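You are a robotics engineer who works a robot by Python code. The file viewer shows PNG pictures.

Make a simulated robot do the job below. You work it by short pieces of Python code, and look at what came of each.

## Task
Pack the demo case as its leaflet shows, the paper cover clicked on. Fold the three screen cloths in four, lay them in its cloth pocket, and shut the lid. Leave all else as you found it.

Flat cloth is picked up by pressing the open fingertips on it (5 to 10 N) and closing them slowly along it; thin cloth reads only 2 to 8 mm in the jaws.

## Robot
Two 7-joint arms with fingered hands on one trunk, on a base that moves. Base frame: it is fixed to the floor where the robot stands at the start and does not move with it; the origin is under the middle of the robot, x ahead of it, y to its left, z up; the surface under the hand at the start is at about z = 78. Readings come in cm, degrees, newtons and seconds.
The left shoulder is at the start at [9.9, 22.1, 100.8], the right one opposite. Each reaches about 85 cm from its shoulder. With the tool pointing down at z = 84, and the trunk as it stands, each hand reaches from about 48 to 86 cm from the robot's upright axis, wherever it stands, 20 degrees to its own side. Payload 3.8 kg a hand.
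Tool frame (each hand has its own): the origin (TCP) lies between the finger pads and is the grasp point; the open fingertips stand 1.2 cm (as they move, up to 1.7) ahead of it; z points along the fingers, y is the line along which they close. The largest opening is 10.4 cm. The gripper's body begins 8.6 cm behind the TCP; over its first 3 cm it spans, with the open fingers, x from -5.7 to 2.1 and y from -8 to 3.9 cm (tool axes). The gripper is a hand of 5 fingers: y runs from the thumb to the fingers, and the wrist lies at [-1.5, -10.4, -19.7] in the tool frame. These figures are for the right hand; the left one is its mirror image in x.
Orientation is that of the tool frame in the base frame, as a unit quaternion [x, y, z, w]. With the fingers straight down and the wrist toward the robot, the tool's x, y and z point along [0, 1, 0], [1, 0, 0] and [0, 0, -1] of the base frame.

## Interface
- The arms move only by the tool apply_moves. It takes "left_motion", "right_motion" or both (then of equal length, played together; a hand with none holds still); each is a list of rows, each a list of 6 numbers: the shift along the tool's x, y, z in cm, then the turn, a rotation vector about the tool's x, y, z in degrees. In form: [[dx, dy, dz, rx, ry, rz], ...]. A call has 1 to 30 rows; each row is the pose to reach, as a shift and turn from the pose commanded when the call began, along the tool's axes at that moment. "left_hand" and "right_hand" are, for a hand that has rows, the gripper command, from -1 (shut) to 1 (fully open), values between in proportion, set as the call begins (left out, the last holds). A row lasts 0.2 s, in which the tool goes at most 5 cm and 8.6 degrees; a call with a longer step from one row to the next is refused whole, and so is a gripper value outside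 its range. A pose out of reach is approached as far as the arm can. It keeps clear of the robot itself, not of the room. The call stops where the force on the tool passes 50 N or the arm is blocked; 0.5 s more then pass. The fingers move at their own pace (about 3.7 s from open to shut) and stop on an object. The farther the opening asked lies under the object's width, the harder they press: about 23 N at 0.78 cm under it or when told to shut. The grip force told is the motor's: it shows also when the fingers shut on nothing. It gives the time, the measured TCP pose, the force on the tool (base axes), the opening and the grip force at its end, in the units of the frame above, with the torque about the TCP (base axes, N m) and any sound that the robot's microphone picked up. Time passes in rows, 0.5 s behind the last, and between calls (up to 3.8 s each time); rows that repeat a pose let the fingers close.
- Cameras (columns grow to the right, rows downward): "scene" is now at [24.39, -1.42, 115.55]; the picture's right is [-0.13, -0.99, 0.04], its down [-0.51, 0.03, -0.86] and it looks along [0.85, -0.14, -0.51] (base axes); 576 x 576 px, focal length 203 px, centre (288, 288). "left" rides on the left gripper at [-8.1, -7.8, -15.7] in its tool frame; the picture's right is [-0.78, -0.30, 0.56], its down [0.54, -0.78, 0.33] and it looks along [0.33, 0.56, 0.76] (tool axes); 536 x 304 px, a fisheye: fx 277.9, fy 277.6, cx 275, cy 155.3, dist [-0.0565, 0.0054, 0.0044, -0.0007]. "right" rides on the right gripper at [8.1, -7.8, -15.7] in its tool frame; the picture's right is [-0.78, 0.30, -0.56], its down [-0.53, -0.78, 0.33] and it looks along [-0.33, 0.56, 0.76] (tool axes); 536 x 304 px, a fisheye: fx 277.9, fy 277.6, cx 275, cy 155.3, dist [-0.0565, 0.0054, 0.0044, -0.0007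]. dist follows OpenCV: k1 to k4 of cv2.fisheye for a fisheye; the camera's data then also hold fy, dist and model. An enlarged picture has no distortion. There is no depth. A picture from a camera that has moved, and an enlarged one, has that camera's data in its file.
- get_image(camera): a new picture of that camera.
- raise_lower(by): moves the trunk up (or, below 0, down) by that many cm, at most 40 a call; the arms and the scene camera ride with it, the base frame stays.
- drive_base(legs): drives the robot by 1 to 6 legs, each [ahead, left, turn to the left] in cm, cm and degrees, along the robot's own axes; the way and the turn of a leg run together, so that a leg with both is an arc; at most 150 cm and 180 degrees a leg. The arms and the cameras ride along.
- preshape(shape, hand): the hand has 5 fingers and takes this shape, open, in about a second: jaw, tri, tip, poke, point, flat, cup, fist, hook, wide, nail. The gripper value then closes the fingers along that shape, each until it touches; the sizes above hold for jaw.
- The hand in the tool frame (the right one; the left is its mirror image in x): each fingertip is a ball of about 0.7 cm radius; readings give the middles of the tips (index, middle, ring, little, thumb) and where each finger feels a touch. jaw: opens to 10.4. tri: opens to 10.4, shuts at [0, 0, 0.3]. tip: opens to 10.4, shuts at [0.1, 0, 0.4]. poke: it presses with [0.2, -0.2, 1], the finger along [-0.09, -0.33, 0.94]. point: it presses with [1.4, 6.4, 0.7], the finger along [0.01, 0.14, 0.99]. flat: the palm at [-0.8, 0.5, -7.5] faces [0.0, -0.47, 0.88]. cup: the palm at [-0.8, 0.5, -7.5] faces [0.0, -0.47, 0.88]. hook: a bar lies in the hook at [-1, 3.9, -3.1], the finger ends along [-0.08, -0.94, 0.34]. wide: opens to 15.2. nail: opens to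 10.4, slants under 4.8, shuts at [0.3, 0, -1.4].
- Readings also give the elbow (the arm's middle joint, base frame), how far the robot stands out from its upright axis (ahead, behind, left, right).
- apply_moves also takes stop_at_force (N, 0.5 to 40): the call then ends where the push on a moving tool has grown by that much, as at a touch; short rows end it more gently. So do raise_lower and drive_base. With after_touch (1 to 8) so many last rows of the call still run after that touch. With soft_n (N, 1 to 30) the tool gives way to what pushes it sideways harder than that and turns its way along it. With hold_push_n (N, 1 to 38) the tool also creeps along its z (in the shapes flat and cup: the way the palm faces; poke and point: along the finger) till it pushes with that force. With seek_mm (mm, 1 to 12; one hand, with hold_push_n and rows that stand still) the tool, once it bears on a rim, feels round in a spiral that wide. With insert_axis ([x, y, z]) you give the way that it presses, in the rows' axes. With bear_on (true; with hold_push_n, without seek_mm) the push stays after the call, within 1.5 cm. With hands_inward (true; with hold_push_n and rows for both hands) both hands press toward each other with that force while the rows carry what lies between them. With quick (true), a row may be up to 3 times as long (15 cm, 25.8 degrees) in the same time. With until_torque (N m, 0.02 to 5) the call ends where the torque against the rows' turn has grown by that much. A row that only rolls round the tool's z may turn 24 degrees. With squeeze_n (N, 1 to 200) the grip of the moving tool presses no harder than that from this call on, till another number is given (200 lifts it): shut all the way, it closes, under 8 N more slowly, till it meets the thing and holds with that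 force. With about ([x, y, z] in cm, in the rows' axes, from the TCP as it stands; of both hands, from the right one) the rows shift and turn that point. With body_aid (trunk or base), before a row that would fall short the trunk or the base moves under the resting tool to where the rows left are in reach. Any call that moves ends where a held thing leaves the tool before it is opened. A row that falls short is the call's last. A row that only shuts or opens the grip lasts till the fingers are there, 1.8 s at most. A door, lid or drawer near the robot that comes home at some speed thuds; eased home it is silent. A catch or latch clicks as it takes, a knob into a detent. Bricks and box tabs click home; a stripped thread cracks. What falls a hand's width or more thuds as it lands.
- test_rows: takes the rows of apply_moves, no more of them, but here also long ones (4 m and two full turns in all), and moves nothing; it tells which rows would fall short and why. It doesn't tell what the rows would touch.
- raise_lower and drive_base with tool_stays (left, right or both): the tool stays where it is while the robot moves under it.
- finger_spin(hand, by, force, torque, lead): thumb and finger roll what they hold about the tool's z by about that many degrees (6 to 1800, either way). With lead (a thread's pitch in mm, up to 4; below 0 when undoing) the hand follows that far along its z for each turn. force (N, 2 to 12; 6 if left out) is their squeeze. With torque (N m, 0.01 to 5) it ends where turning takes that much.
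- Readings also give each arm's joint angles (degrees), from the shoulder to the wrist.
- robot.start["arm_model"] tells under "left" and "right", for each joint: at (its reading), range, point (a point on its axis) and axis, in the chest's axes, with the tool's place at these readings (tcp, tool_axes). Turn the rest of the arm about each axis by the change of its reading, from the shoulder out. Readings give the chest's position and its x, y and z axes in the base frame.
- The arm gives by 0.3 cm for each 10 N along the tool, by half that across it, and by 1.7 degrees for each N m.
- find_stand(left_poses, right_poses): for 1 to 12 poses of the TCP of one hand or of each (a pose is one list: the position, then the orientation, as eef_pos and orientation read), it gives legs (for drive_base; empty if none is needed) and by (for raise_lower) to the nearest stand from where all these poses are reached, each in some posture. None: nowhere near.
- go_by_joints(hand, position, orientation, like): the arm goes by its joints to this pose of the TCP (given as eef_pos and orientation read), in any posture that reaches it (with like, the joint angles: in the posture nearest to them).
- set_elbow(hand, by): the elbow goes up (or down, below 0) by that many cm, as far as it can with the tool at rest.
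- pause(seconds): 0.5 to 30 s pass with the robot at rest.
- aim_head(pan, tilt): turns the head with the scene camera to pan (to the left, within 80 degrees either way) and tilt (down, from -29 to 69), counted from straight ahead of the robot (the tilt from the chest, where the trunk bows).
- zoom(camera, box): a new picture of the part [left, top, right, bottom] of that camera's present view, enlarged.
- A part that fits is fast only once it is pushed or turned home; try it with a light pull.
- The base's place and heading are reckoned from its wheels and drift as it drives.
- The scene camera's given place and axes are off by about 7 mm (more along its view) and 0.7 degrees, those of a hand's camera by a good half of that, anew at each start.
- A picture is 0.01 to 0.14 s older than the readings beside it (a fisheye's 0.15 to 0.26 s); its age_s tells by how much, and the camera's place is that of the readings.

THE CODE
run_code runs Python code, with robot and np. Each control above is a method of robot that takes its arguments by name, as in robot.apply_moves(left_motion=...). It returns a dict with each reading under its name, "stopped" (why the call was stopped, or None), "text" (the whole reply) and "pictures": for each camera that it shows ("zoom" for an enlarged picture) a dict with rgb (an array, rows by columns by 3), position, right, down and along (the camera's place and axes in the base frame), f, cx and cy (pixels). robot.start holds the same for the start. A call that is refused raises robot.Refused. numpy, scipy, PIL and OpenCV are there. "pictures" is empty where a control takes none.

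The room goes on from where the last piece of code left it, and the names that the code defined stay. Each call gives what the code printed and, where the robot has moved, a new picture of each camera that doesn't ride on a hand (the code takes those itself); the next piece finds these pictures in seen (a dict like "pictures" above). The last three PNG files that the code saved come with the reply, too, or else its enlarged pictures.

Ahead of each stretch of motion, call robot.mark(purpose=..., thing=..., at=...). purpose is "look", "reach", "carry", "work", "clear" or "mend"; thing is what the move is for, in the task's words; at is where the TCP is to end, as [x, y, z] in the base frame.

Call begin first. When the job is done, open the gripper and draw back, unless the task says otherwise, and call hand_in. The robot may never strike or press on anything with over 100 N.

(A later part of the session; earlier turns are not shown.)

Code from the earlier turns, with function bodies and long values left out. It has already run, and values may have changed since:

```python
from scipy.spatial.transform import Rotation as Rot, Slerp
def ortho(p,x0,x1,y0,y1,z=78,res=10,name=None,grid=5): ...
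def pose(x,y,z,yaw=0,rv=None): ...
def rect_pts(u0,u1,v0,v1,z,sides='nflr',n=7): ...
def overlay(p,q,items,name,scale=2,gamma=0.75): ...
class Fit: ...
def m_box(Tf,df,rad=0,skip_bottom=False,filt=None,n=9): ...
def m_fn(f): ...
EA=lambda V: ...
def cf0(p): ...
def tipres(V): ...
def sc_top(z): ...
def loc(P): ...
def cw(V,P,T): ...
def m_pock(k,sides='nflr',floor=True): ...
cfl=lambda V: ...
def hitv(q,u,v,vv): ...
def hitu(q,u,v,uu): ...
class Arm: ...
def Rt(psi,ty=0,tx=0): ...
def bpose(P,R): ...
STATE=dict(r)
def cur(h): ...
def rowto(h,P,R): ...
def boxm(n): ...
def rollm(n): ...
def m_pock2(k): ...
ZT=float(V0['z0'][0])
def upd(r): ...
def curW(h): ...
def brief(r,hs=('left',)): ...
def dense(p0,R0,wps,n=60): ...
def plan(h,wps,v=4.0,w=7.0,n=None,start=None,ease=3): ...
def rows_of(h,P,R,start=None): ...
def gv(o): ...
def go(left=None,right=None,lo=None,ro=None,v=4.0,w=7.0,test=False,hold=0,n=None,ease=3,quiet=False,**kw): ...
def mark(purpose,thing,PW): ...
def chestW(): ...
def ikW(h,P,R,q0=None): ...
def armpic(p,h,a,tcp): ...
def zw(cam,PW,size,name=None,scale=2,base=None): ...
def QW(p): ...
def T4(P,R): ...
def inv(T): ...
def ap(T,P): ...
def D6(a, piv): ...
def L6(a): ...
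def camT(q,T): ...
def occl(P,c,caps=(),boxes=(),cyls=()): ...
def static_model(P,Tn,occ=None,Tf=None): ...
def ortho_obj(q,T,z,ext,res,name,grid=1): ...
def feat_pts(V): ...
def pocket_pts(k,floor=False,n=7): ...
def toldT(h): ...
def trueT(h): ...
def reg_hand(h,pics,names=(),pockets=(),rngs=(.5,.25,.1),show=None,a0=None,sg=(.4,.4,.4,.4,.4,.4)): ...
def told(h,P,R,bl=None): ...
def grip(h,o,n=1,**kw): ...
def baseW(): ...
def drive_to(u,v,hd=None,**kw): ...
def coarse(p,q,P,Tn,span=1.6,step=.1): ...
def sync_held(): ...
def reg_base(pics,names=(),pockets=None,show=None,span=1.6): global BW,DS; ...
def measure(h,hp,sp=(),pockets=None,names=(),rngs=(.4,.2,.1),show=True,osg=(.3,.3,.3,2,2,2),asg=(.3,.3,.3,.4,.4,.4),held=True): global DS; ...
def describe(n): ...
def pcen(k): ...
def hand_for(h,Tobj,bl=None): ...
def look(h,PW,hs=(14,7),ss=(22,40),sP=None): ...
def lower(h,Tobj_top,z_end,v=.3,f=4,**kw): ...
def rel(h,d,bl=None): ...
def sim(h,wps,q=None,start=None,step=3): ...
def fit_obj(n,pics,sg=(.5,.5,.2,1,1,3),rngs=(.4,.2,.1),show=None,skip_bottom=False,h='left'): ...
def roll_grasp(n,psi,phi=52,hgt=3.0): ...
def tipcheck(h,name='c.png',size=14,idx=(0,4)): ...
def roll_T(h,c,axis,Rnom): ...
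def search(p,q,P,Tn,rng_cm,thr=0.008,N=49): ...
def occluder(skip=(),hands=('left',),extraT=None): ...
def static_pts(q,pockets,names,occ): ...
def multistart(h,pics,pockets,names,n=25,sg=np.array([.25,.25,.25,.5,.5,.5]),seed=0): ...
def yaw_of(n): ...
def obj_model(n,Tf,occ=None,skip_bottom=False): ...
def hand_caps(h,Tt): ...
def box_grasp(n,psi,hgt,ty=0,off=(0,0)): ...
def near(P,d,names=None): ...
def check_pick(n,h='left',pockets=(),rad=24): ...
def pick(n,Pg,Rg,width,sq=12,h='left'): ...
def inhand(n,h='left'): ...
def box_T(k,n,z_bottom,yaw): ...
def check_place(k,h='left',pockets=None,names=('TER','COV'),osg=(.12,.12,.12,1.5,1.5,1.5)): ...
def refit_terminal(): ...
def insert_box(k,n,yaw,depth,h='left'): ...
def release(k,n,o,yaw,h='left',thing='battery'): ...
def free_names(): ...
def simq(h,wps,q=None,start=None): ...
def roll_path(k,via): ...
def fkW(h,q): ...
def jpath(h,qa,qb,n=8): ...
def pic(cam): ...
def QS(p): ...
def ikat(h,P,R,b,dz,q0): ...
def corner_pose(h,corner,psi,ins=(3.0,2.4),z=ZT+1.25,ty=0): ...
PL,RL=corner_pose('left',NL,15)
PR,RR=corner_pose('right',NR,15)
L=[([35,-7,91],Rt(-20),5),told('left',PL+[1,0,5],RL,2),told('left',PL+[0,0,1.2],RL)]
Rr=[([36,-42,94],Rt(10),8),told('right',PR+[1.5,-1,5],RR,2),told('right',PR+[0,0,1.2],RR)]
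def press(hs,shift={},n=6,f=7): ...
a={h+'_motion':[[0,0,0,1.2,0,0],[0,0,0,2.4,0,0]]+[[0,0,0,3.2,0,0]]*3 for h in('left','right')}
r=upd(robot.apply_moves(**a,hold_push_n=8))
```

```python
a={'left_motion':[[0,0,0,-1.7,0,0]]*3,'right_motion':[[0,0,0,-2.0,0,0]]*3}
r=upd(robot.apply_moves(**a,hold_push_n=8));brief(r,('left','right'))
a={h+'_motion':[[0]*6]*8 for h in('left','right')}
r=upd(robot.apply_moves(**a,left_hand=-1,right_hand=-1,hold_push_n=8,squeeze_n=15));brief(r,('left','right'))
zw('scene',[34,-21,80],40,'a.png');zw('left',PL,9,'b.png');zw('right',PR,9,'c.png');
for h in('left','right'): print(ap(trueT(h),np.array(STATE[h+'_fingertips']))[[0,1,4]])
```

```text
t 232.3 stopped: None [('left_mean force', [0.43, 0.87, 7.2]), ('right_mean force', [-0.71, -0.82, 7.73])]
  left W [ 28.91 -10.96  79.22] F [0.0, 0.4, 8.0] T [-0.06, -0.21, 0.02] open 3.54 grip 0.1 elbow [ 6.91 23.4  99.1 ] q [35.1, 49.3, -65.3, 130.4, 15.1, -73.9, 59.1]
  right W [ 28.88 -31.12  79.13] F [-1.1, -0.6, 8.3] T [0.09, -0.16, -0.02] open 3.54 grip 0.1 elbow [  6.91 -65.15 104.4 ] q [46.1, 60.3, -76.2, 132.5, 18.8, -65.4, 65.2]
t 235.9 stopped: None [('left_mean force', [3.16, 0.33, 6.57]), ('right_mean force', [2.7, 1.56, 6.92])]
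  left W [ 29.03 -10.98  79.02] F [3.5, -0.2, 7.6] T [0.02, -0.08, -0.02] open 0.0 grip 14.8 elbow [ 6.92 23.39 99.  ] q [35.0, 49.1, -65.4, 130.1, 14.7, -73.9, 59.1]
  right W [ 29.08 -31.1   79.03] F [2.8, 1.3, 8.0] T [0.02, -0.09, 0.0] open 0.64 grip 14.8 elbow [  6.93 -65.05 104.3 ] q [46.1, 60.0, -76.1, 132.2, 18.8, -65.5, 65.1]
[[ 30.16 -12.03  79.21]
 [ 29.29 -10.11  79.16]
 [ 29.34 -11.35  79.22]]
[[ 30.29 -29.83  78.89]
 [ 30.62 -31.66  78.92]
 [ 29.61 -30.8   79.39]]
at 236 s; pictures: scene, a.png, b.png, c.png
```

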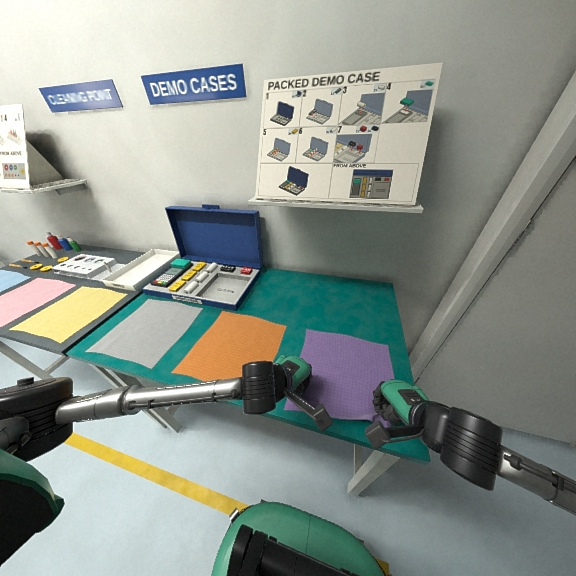

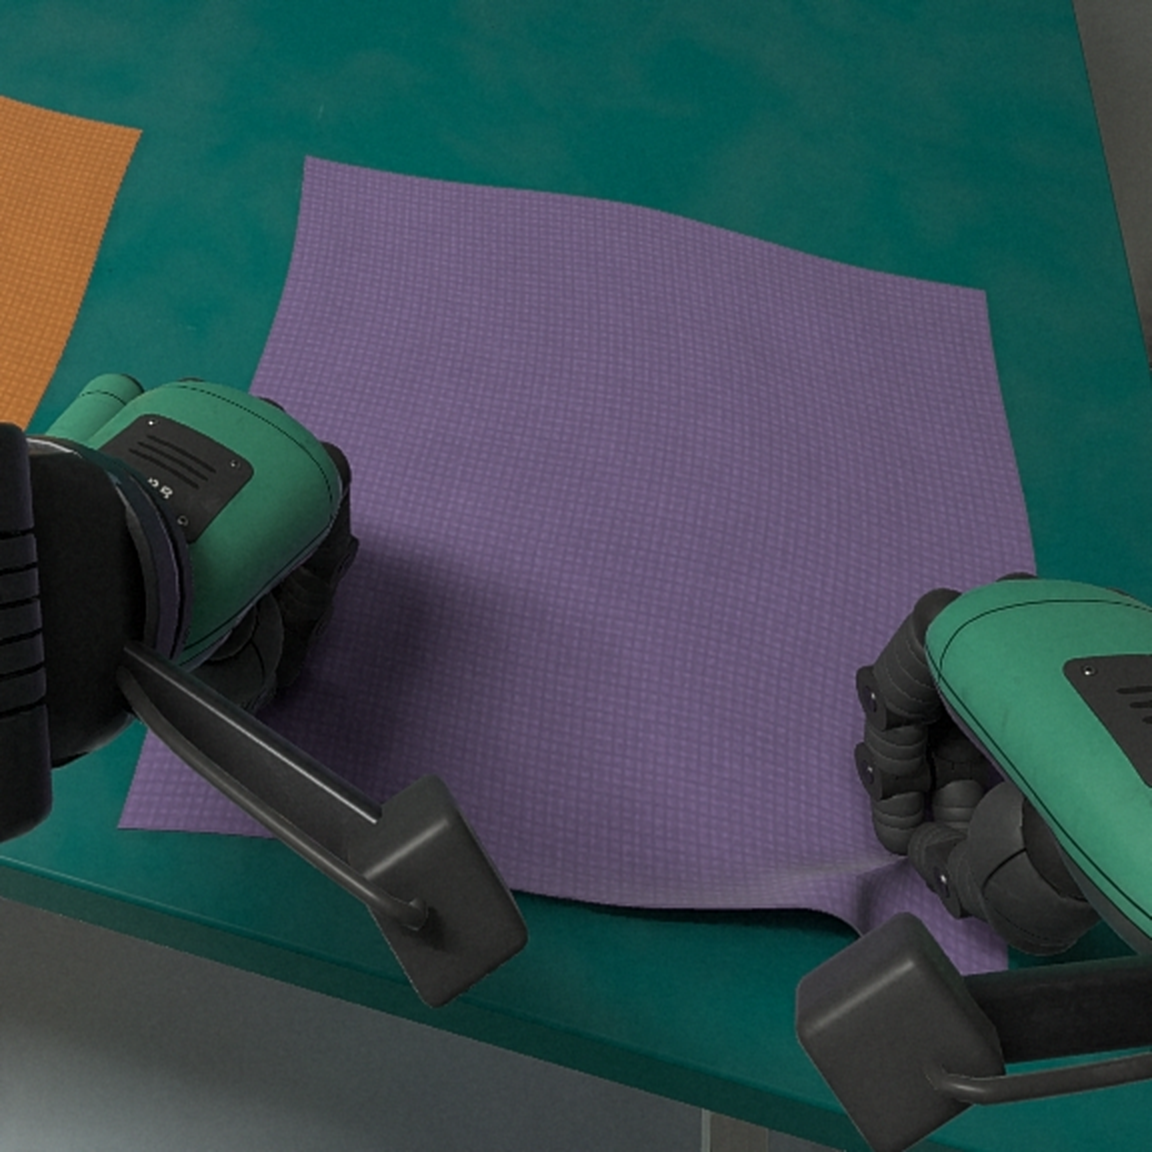

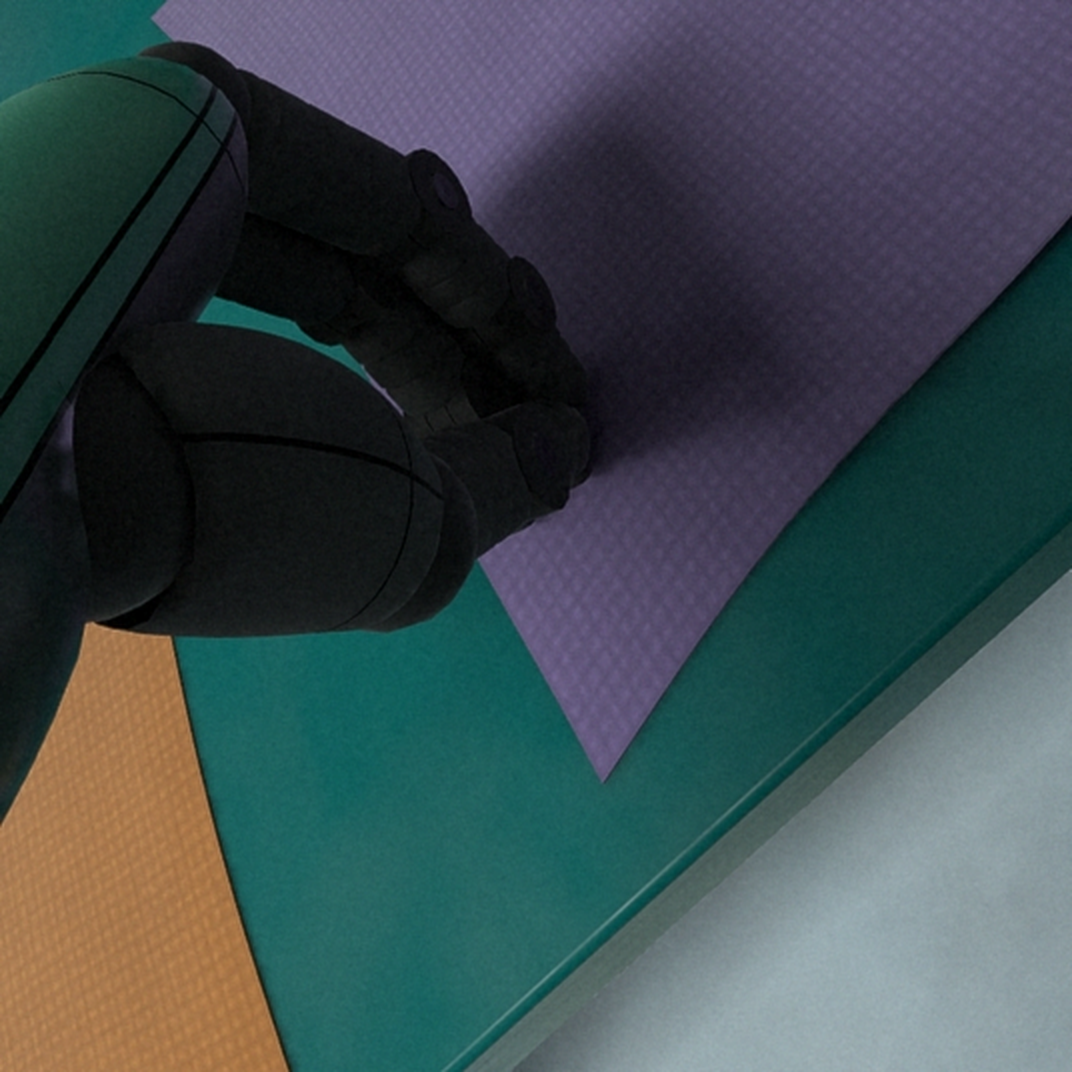

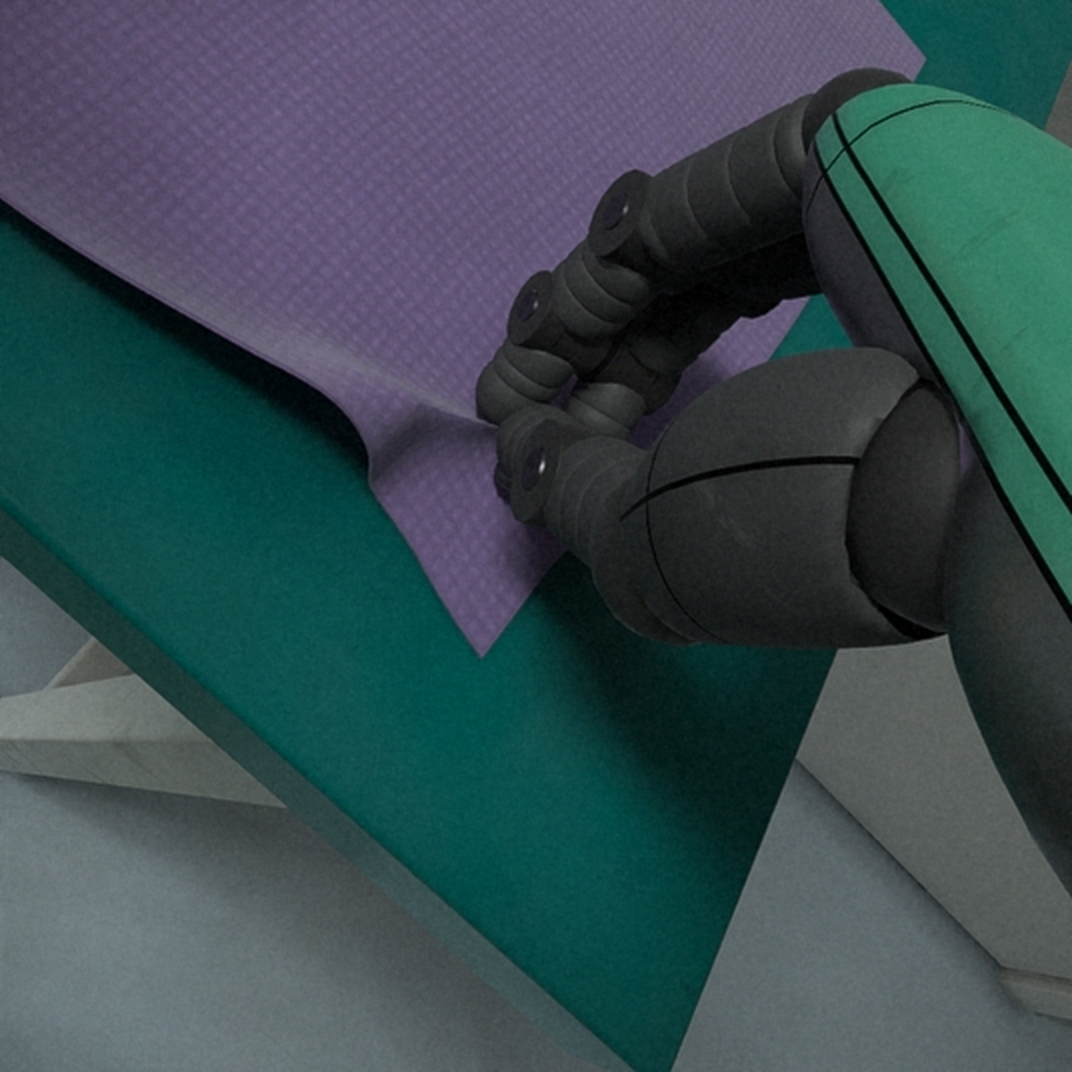

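```python
mark('mend','screen cloth',PL)
p,R=curW('left');R2=Rt(-15,0,-.3)
r=go(left=[(p+[0,0,1.0],R2,.3),(np.array([29.2,-11.05,79.9]),R2)],lo=4.2,v=.5,hold=4)
r=press(('left',),n=6,f=9)
print(ap(trueT('left'),np.array(STATE['left_fingertips']))[[0,1,4]]);zw('left',PL,9,'b.png');
```

```text
t 237.8 stopped: None [('left_mean force', [-0.06, -0.03, -0.18]), ('right_mean force', [2.7, 1.12, 7.73])]
  left W [ 28.94 -11.02  79.47] F [0.0, 0.0, -0.1] T [0.0, -0.01, 0.01] open 4.22 grip 0.1 elbow [ 6.96 23.48 99.2 ] q [35.0, 49.4, -64.9, 130.9, 15.4, -74.0, 59.2]
t 239.4 stopped: None [('left_mean force', [-0.31, 0.76, 7.2]), ('right_mean force', [3.22, 1.36, 7.52])]
  left W [ 29.11 -11.02  79.16] F [-0.8, 2.5, 11.3] T [0.07, -0.02, 0.08] open 4.28 grip 0.0 elbow [ 6.73 23.44 99.  ] q [34.6, 49.3, -65.0, 130.3, 14.3, -73.2, 59.3]
[[ 31.64 -12.58  79.  ]
 [ 32.14 -10.87  79.11]
 [ 26.42 -10.28  79.32]]
at 239 s; pictures: scene, b.png
```

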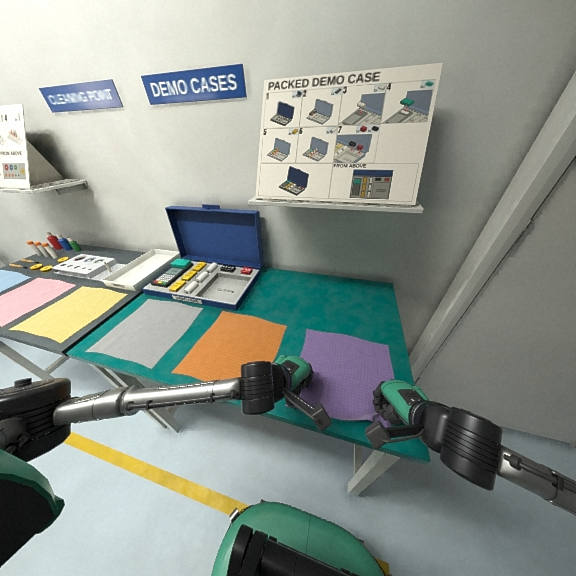

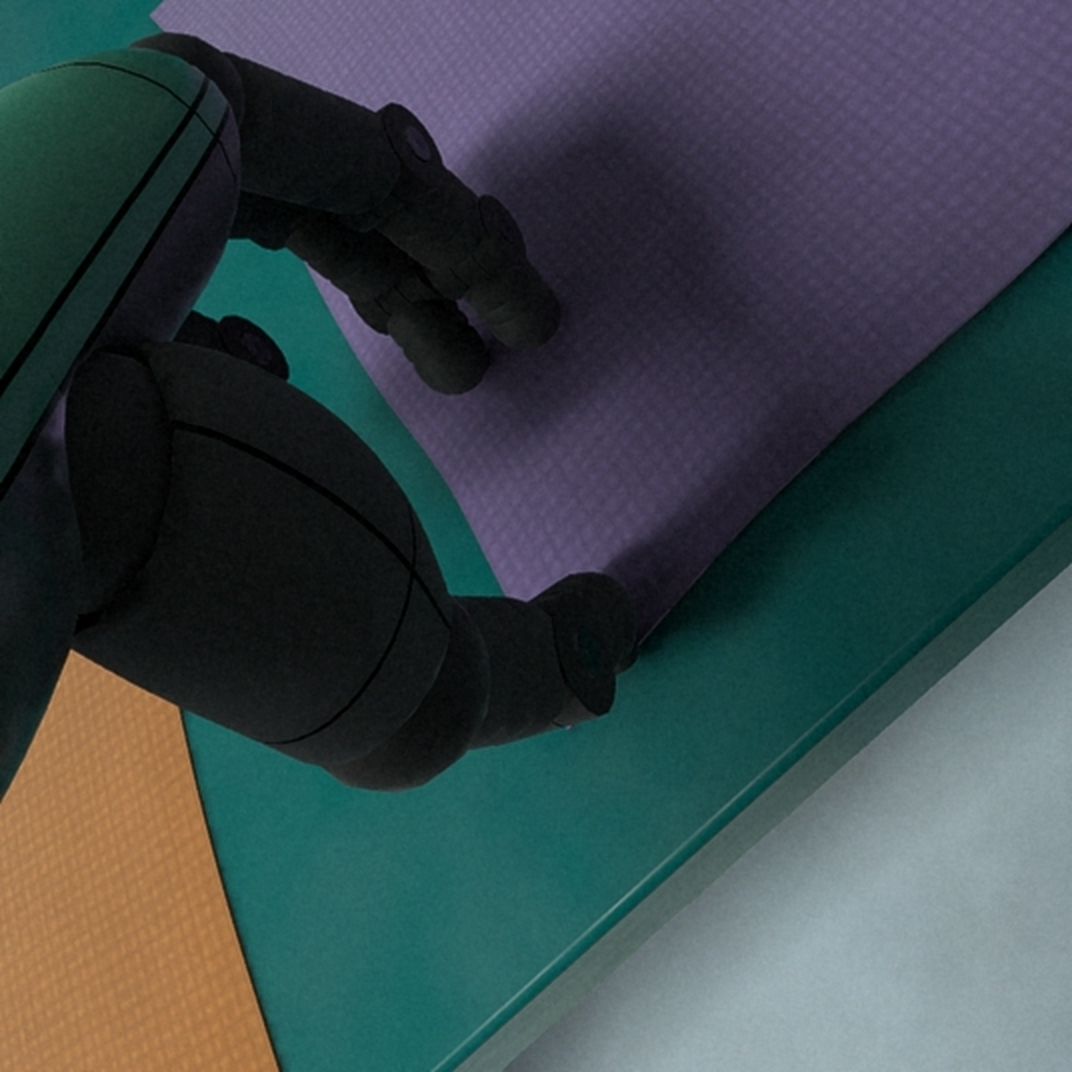

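```python
r=upd(robot.apply_moves(left_motion=[[0]*6]*6,left_hand=-1,hold_push_n=9,squeeze_n=15));brief(r,('left','right'))
zw('scene',[34,-21,80],40,'a.png');zw('left',PL,9,'b.png')
print(ap(trueT('left'),np.array(STATE['left_fingertips']))[[0,1,4]])
```

```text
t 241.8 stopped: stopped in row 1 (left hand): the held thing left the tool; the commanded pose is now the measured one []
  left W [ 29.25 -11.11  79.21] F [0.6, -0.1, 1.1] T [-0.01, 0.0, -0.01] open 1.16 grip 0.1 elbow [ 6.73 23.44 99.  ] q [34.5, 49.3, -64.8, 130.3, 14.2, -73.0, 59.4]
  right W [ 29.1  -31.06  79.08] F [0.0, 1.0, 1.3] T [0.01, -0.06, -0.01] open 0.6 grip 15.0 elbow [  6.93 -65.05 104.3 ] q [46.1, 60.1, -76.0, 132.3, 18.8, -65.5, 65.1]
[[ 31.04 -12.47  79.12]
 [ 30.1  -10.35  79.09]
 [ 28.02 -10.67  79.2 ]]
at 242 s; pictures: scene, a.png, b.png
```

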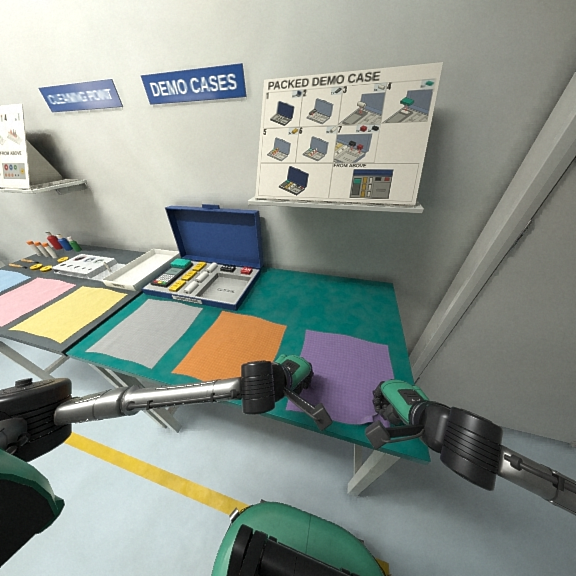

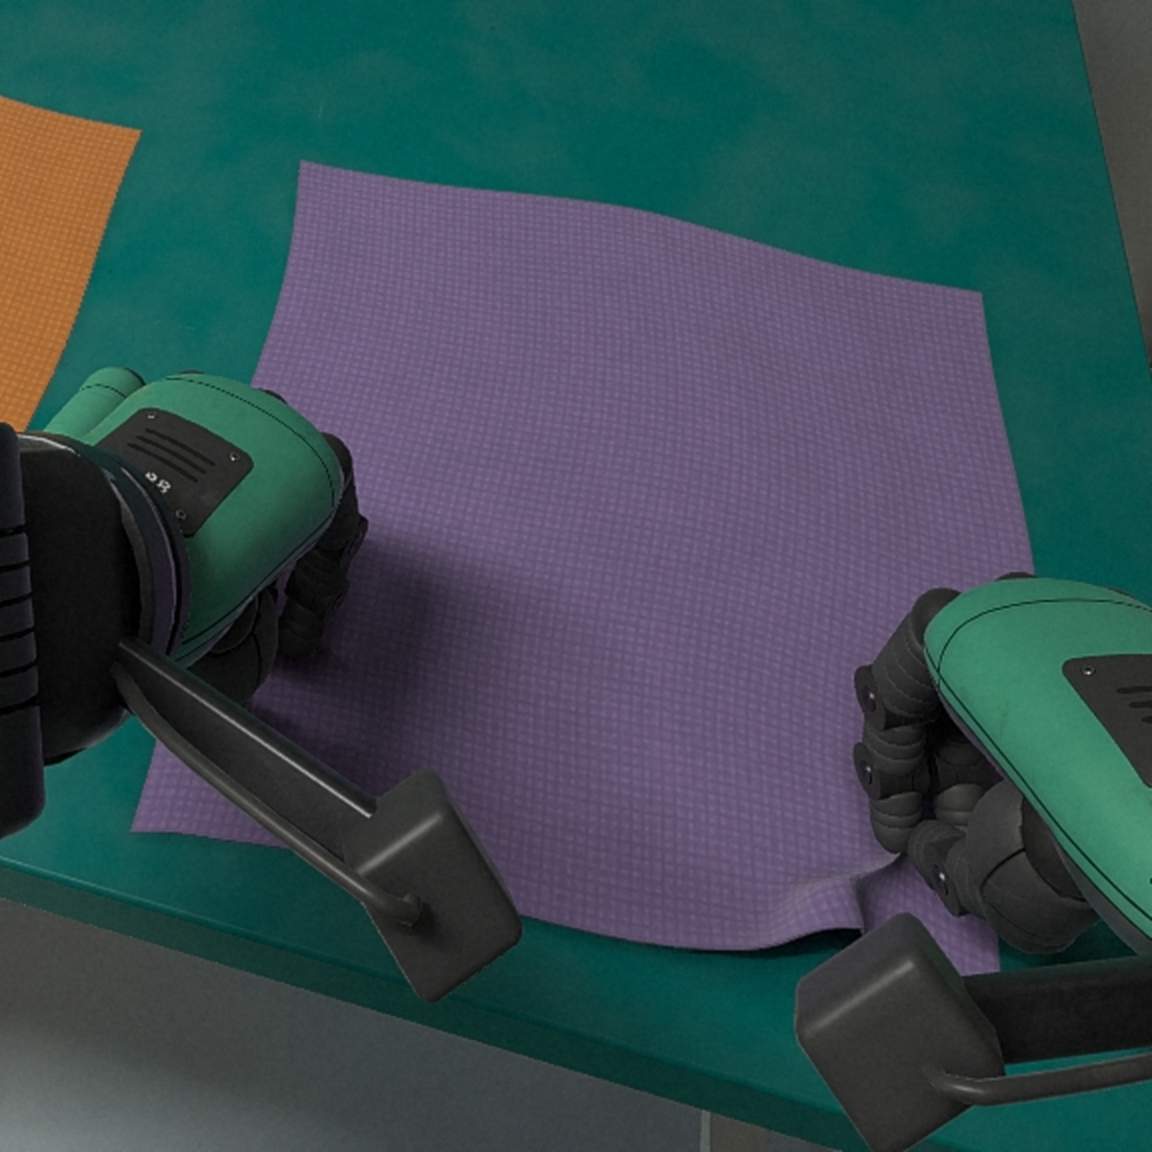

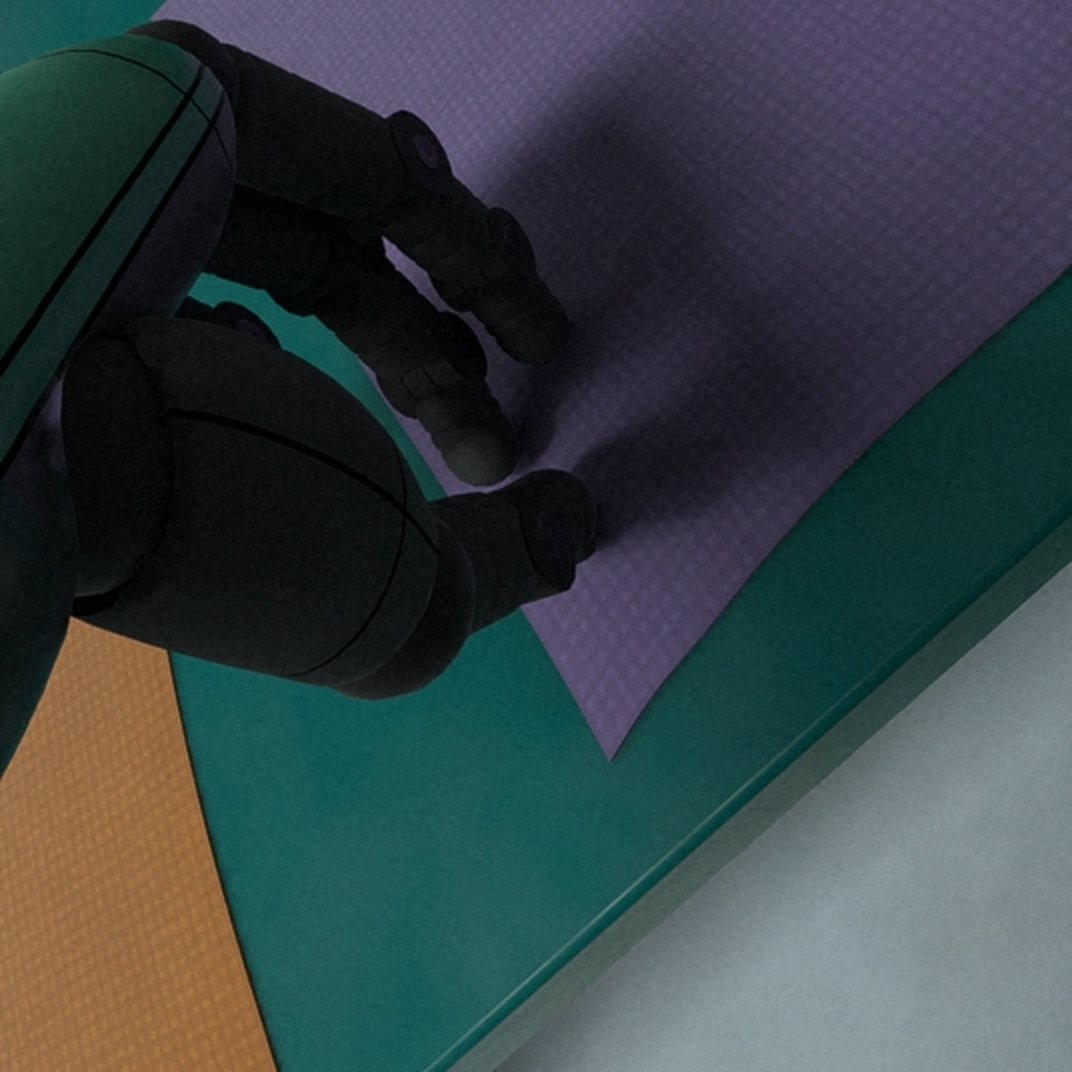

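```python
pz=zw('scene',[30,-13,78.2],20);ortho(QS(pz),22,38,-22,-4,ZT+.2,40,'a.png',1)
ph=zw('left',PL,14);ortho(QS(ph),22,38,-22,-4,ZT+.2,40,'b.png',1);
```

```text
at 242 s; pictures: a.png, b.png
```

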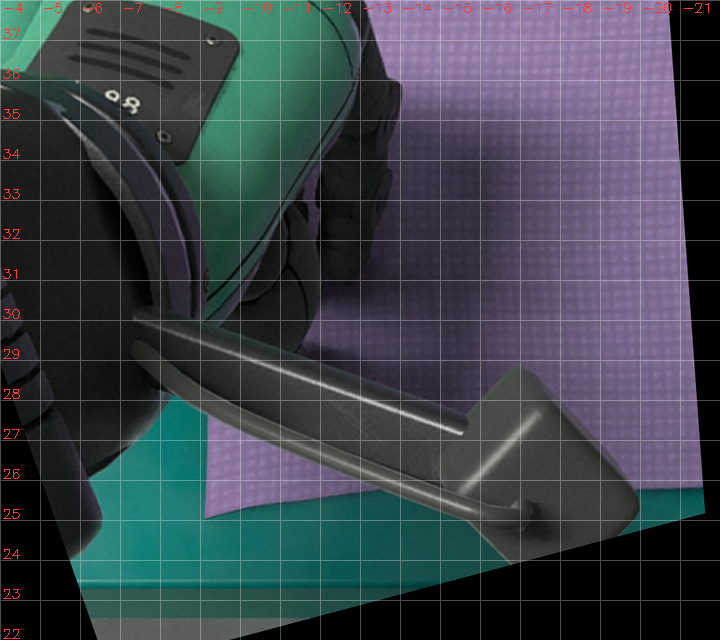

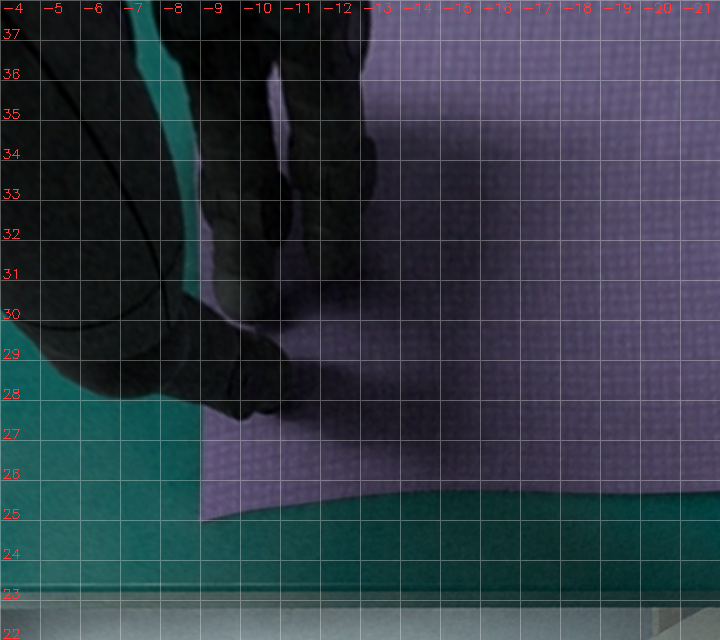

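```python
p,R=curW('left');R2=Rt(-15,0,-.4)
r=go(left=[(p+[0,0,1.1],R2,.4),(np.array([27.95,-11.55,80.0]),R2)],lo=5.0,v=.45,hold=2)
r=press(('left',),{'left':[0,0,-.4]},n=6,f=6)
print(ap(trueT('left'),np.array(STATE['left_fingertips']))[[0,1,4]]);zw('left',PL,9,'b.png');
```

```text
t 244.3 stopped: None [('left_mean force', [-0.02, 0.17, -0.03]), ('right_mean force', [-0.19, 1.29, 1.76])]
  left W [ 28.  -11.6  79.9] F [0.0, 0.2, -0.1] T [-0.03, -0.01, -0.01] open 5.08 grip 0.2 elbow [ 6.66 23.26 98.69] q [34.1, 48.7, -65.2, 132.7, 13.3, -76.1, 59.9]
t 245.7 stopped: None [('left_mean force', [0.23, 0.5, 5.29]), ('right_mean force', [0.12, 1.25, 1.78])]
  left W [ 28.03 -11.56  79.17] F [0.6, 1.6, 5.3] T [0.01, -0.17, 0.04] open 5.0 grip 0.0 elbow [ 6.36 23.25 98.61] q [33.2, 48.8, -65.6, 131.9, 11.7, -74.7, 60.3]
[[ 31.   -13.21  78.99]
 [ 31.46 -11.47  79.  ]
 [ 24.94 -10.62  79.13]]
at 246 s; pictures: scene, b.png
```

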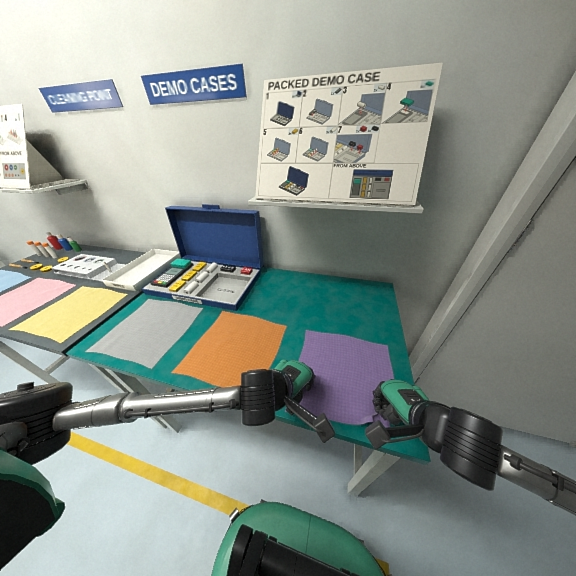

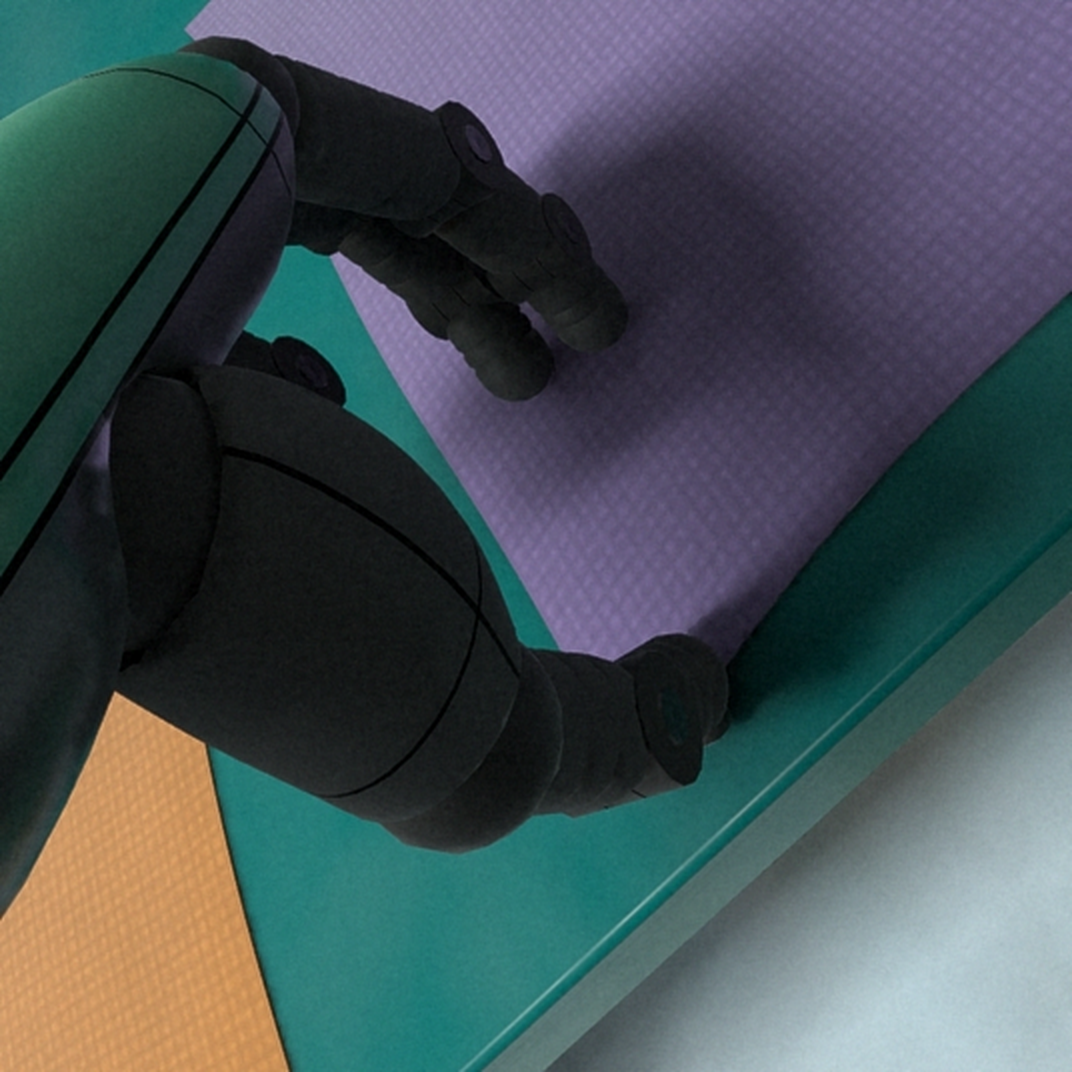

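```python
r=upd(robot.apply_moves(left_motion=[[0,0,0,-1.4,0,0]]*3,hold_push_n=6));brief(r)
if r['left_touch'][4] is not None:
    r=upd(robot.apply_moves(left_motion=[[0]*6]*4,left_hand=-1,hold_push_n=6,squeeze_n=200));brief(r,('left','right'))
    zw('scene',[34,-21,80],40,'a.png')
zw('left',PL,9,'b.png')
print(ap(trueT('left'),np.array(STATE['left_fingertips']))[[0,1,4]])
```

```text
t 246.8 stopped: None [('left_mean force', [0.33, 0.54, 6.0]), ('left_touch', [None, None, None, None, [-0.33, -3.71, 1.22]]), ('right_mean force', [0.17, 1.15, 1.8])]
  left W [ 27.98 -11.56  79.18] F [0.6, 0.4, 5.3] T [-0.02, 0.08, -0.04] open 4.98 grip 0.0 elbow [ 6.21 23.37 98.61] q [32.8, 49.1, -65.7, 132.3, 10.7, -74.1, 60.7]
t 250.9 stopped: None [('left_mean force', [-0.34, 0.79, 4.86]), ('right_mean force', [-0.22, 0.54, 1.6])]
  left W [ 27.98 -11.58  79.19] F [-1.7, 1.0, 8.1] T [0.05, 0.07, 0.02] open 0.0 grip 23.2 elbow [ 6.21 23.37 98.61] q [32.7, 49.1, -65.7, 132.2, 10.6, -74.1, 60.7]
  right W [ 29.06 -31.08  79.07] F [-0.2, 0.7, 1.3] T [-0.02, -0.04, -0.01] open 0.56 grip 15.0 elbow [  6.93 -65.05 104.3 ] q [46.1, 60.1, -76.0, 132.2, 18.8, -65.5, 65.0]
[[ 27.99 -12.4   79.04]
 [ 28.04 -10.59  79.32]
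 [ 27.83 -11.48  79.13]]
at 251 s; pictures: scene, a.png, b.png
```

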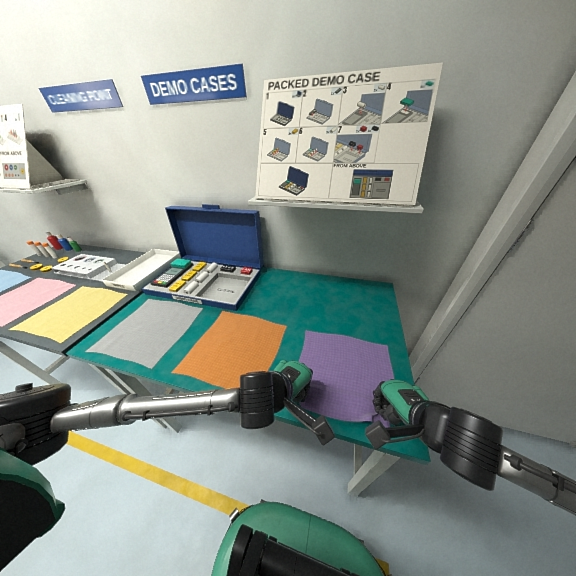

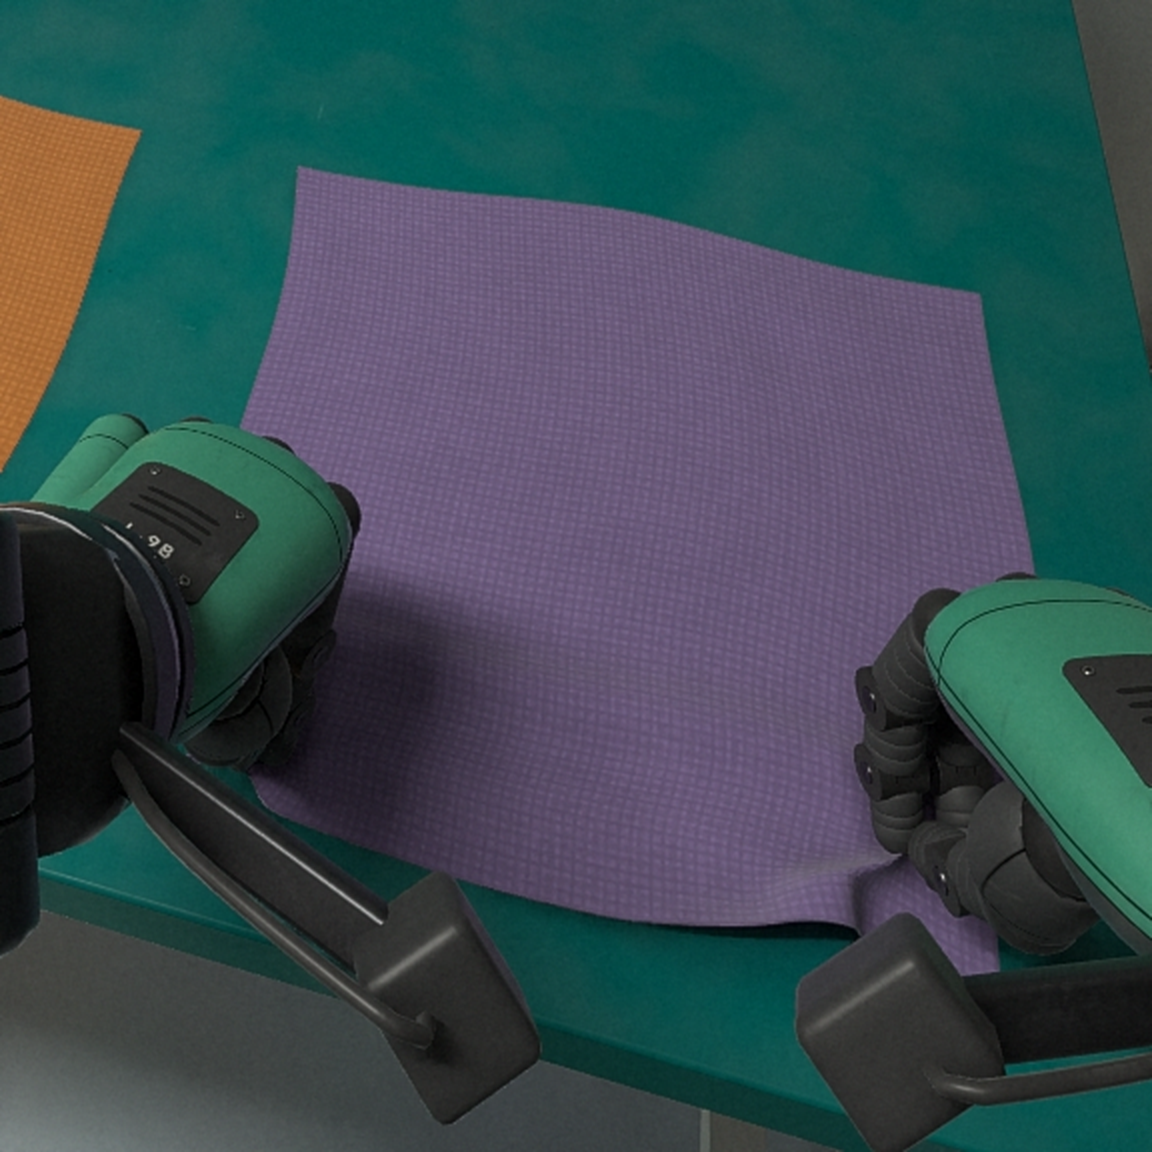

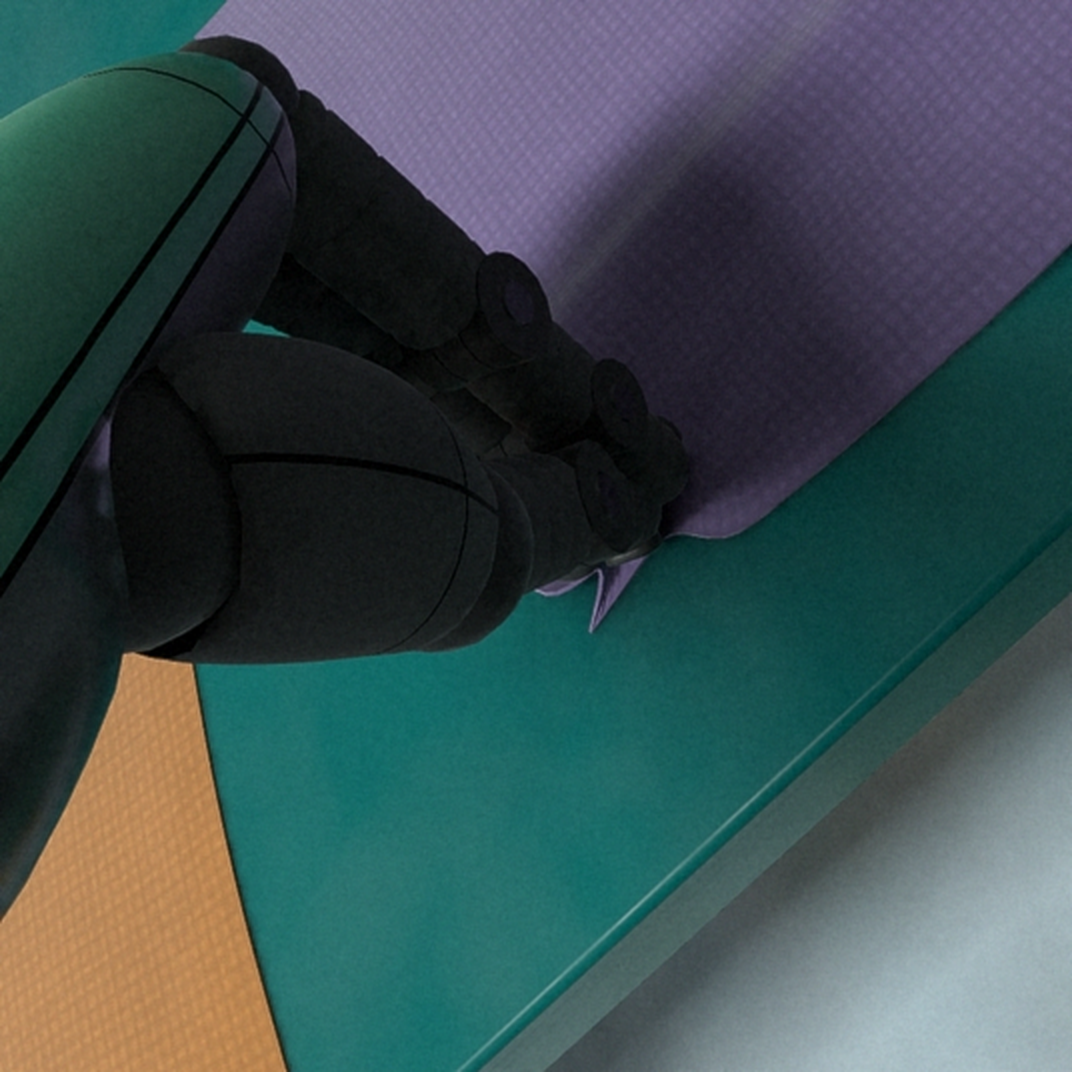

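```python
mark('work','screen cloth',[48,-11,80.5])
r=go(left=[rel('left',[1.5,0,4.3])],right=[rel('right',[1.5,0,4])],v=1.0,hold=1)
zw('scene',[34,-21,80],40,'a.png');zw('left',curW('left')[0],12,'b.png');zw('right',curW('right')[0],12,'c.png');
```

```text
t 252.7 stopped: None []
  left W [ 29.45 -11.57  83.21] F [0.0, -0.1, -0.2] T [-0.01, -0.01, 0.0] open 0.0 grip 23.2 elbow [ 7.67 23.18 99.29] q [36.7, 48.5, -61.6, 134.6, 17.6, -78.9, 58.1]
  right W [ 30.64 -31.09  83.08] F [-0.2, 0.1, -0.2] T [0.02, -0.03, -0.01] open 0.42 grip 14.9 elbow [  7.84 -65.13 105.51] q [50.3, 60.4, -72.1, 134.1, 26.8, -69.1, 61.9]
at 253 s; pictures: scene, a.png, b.png, c.png
```

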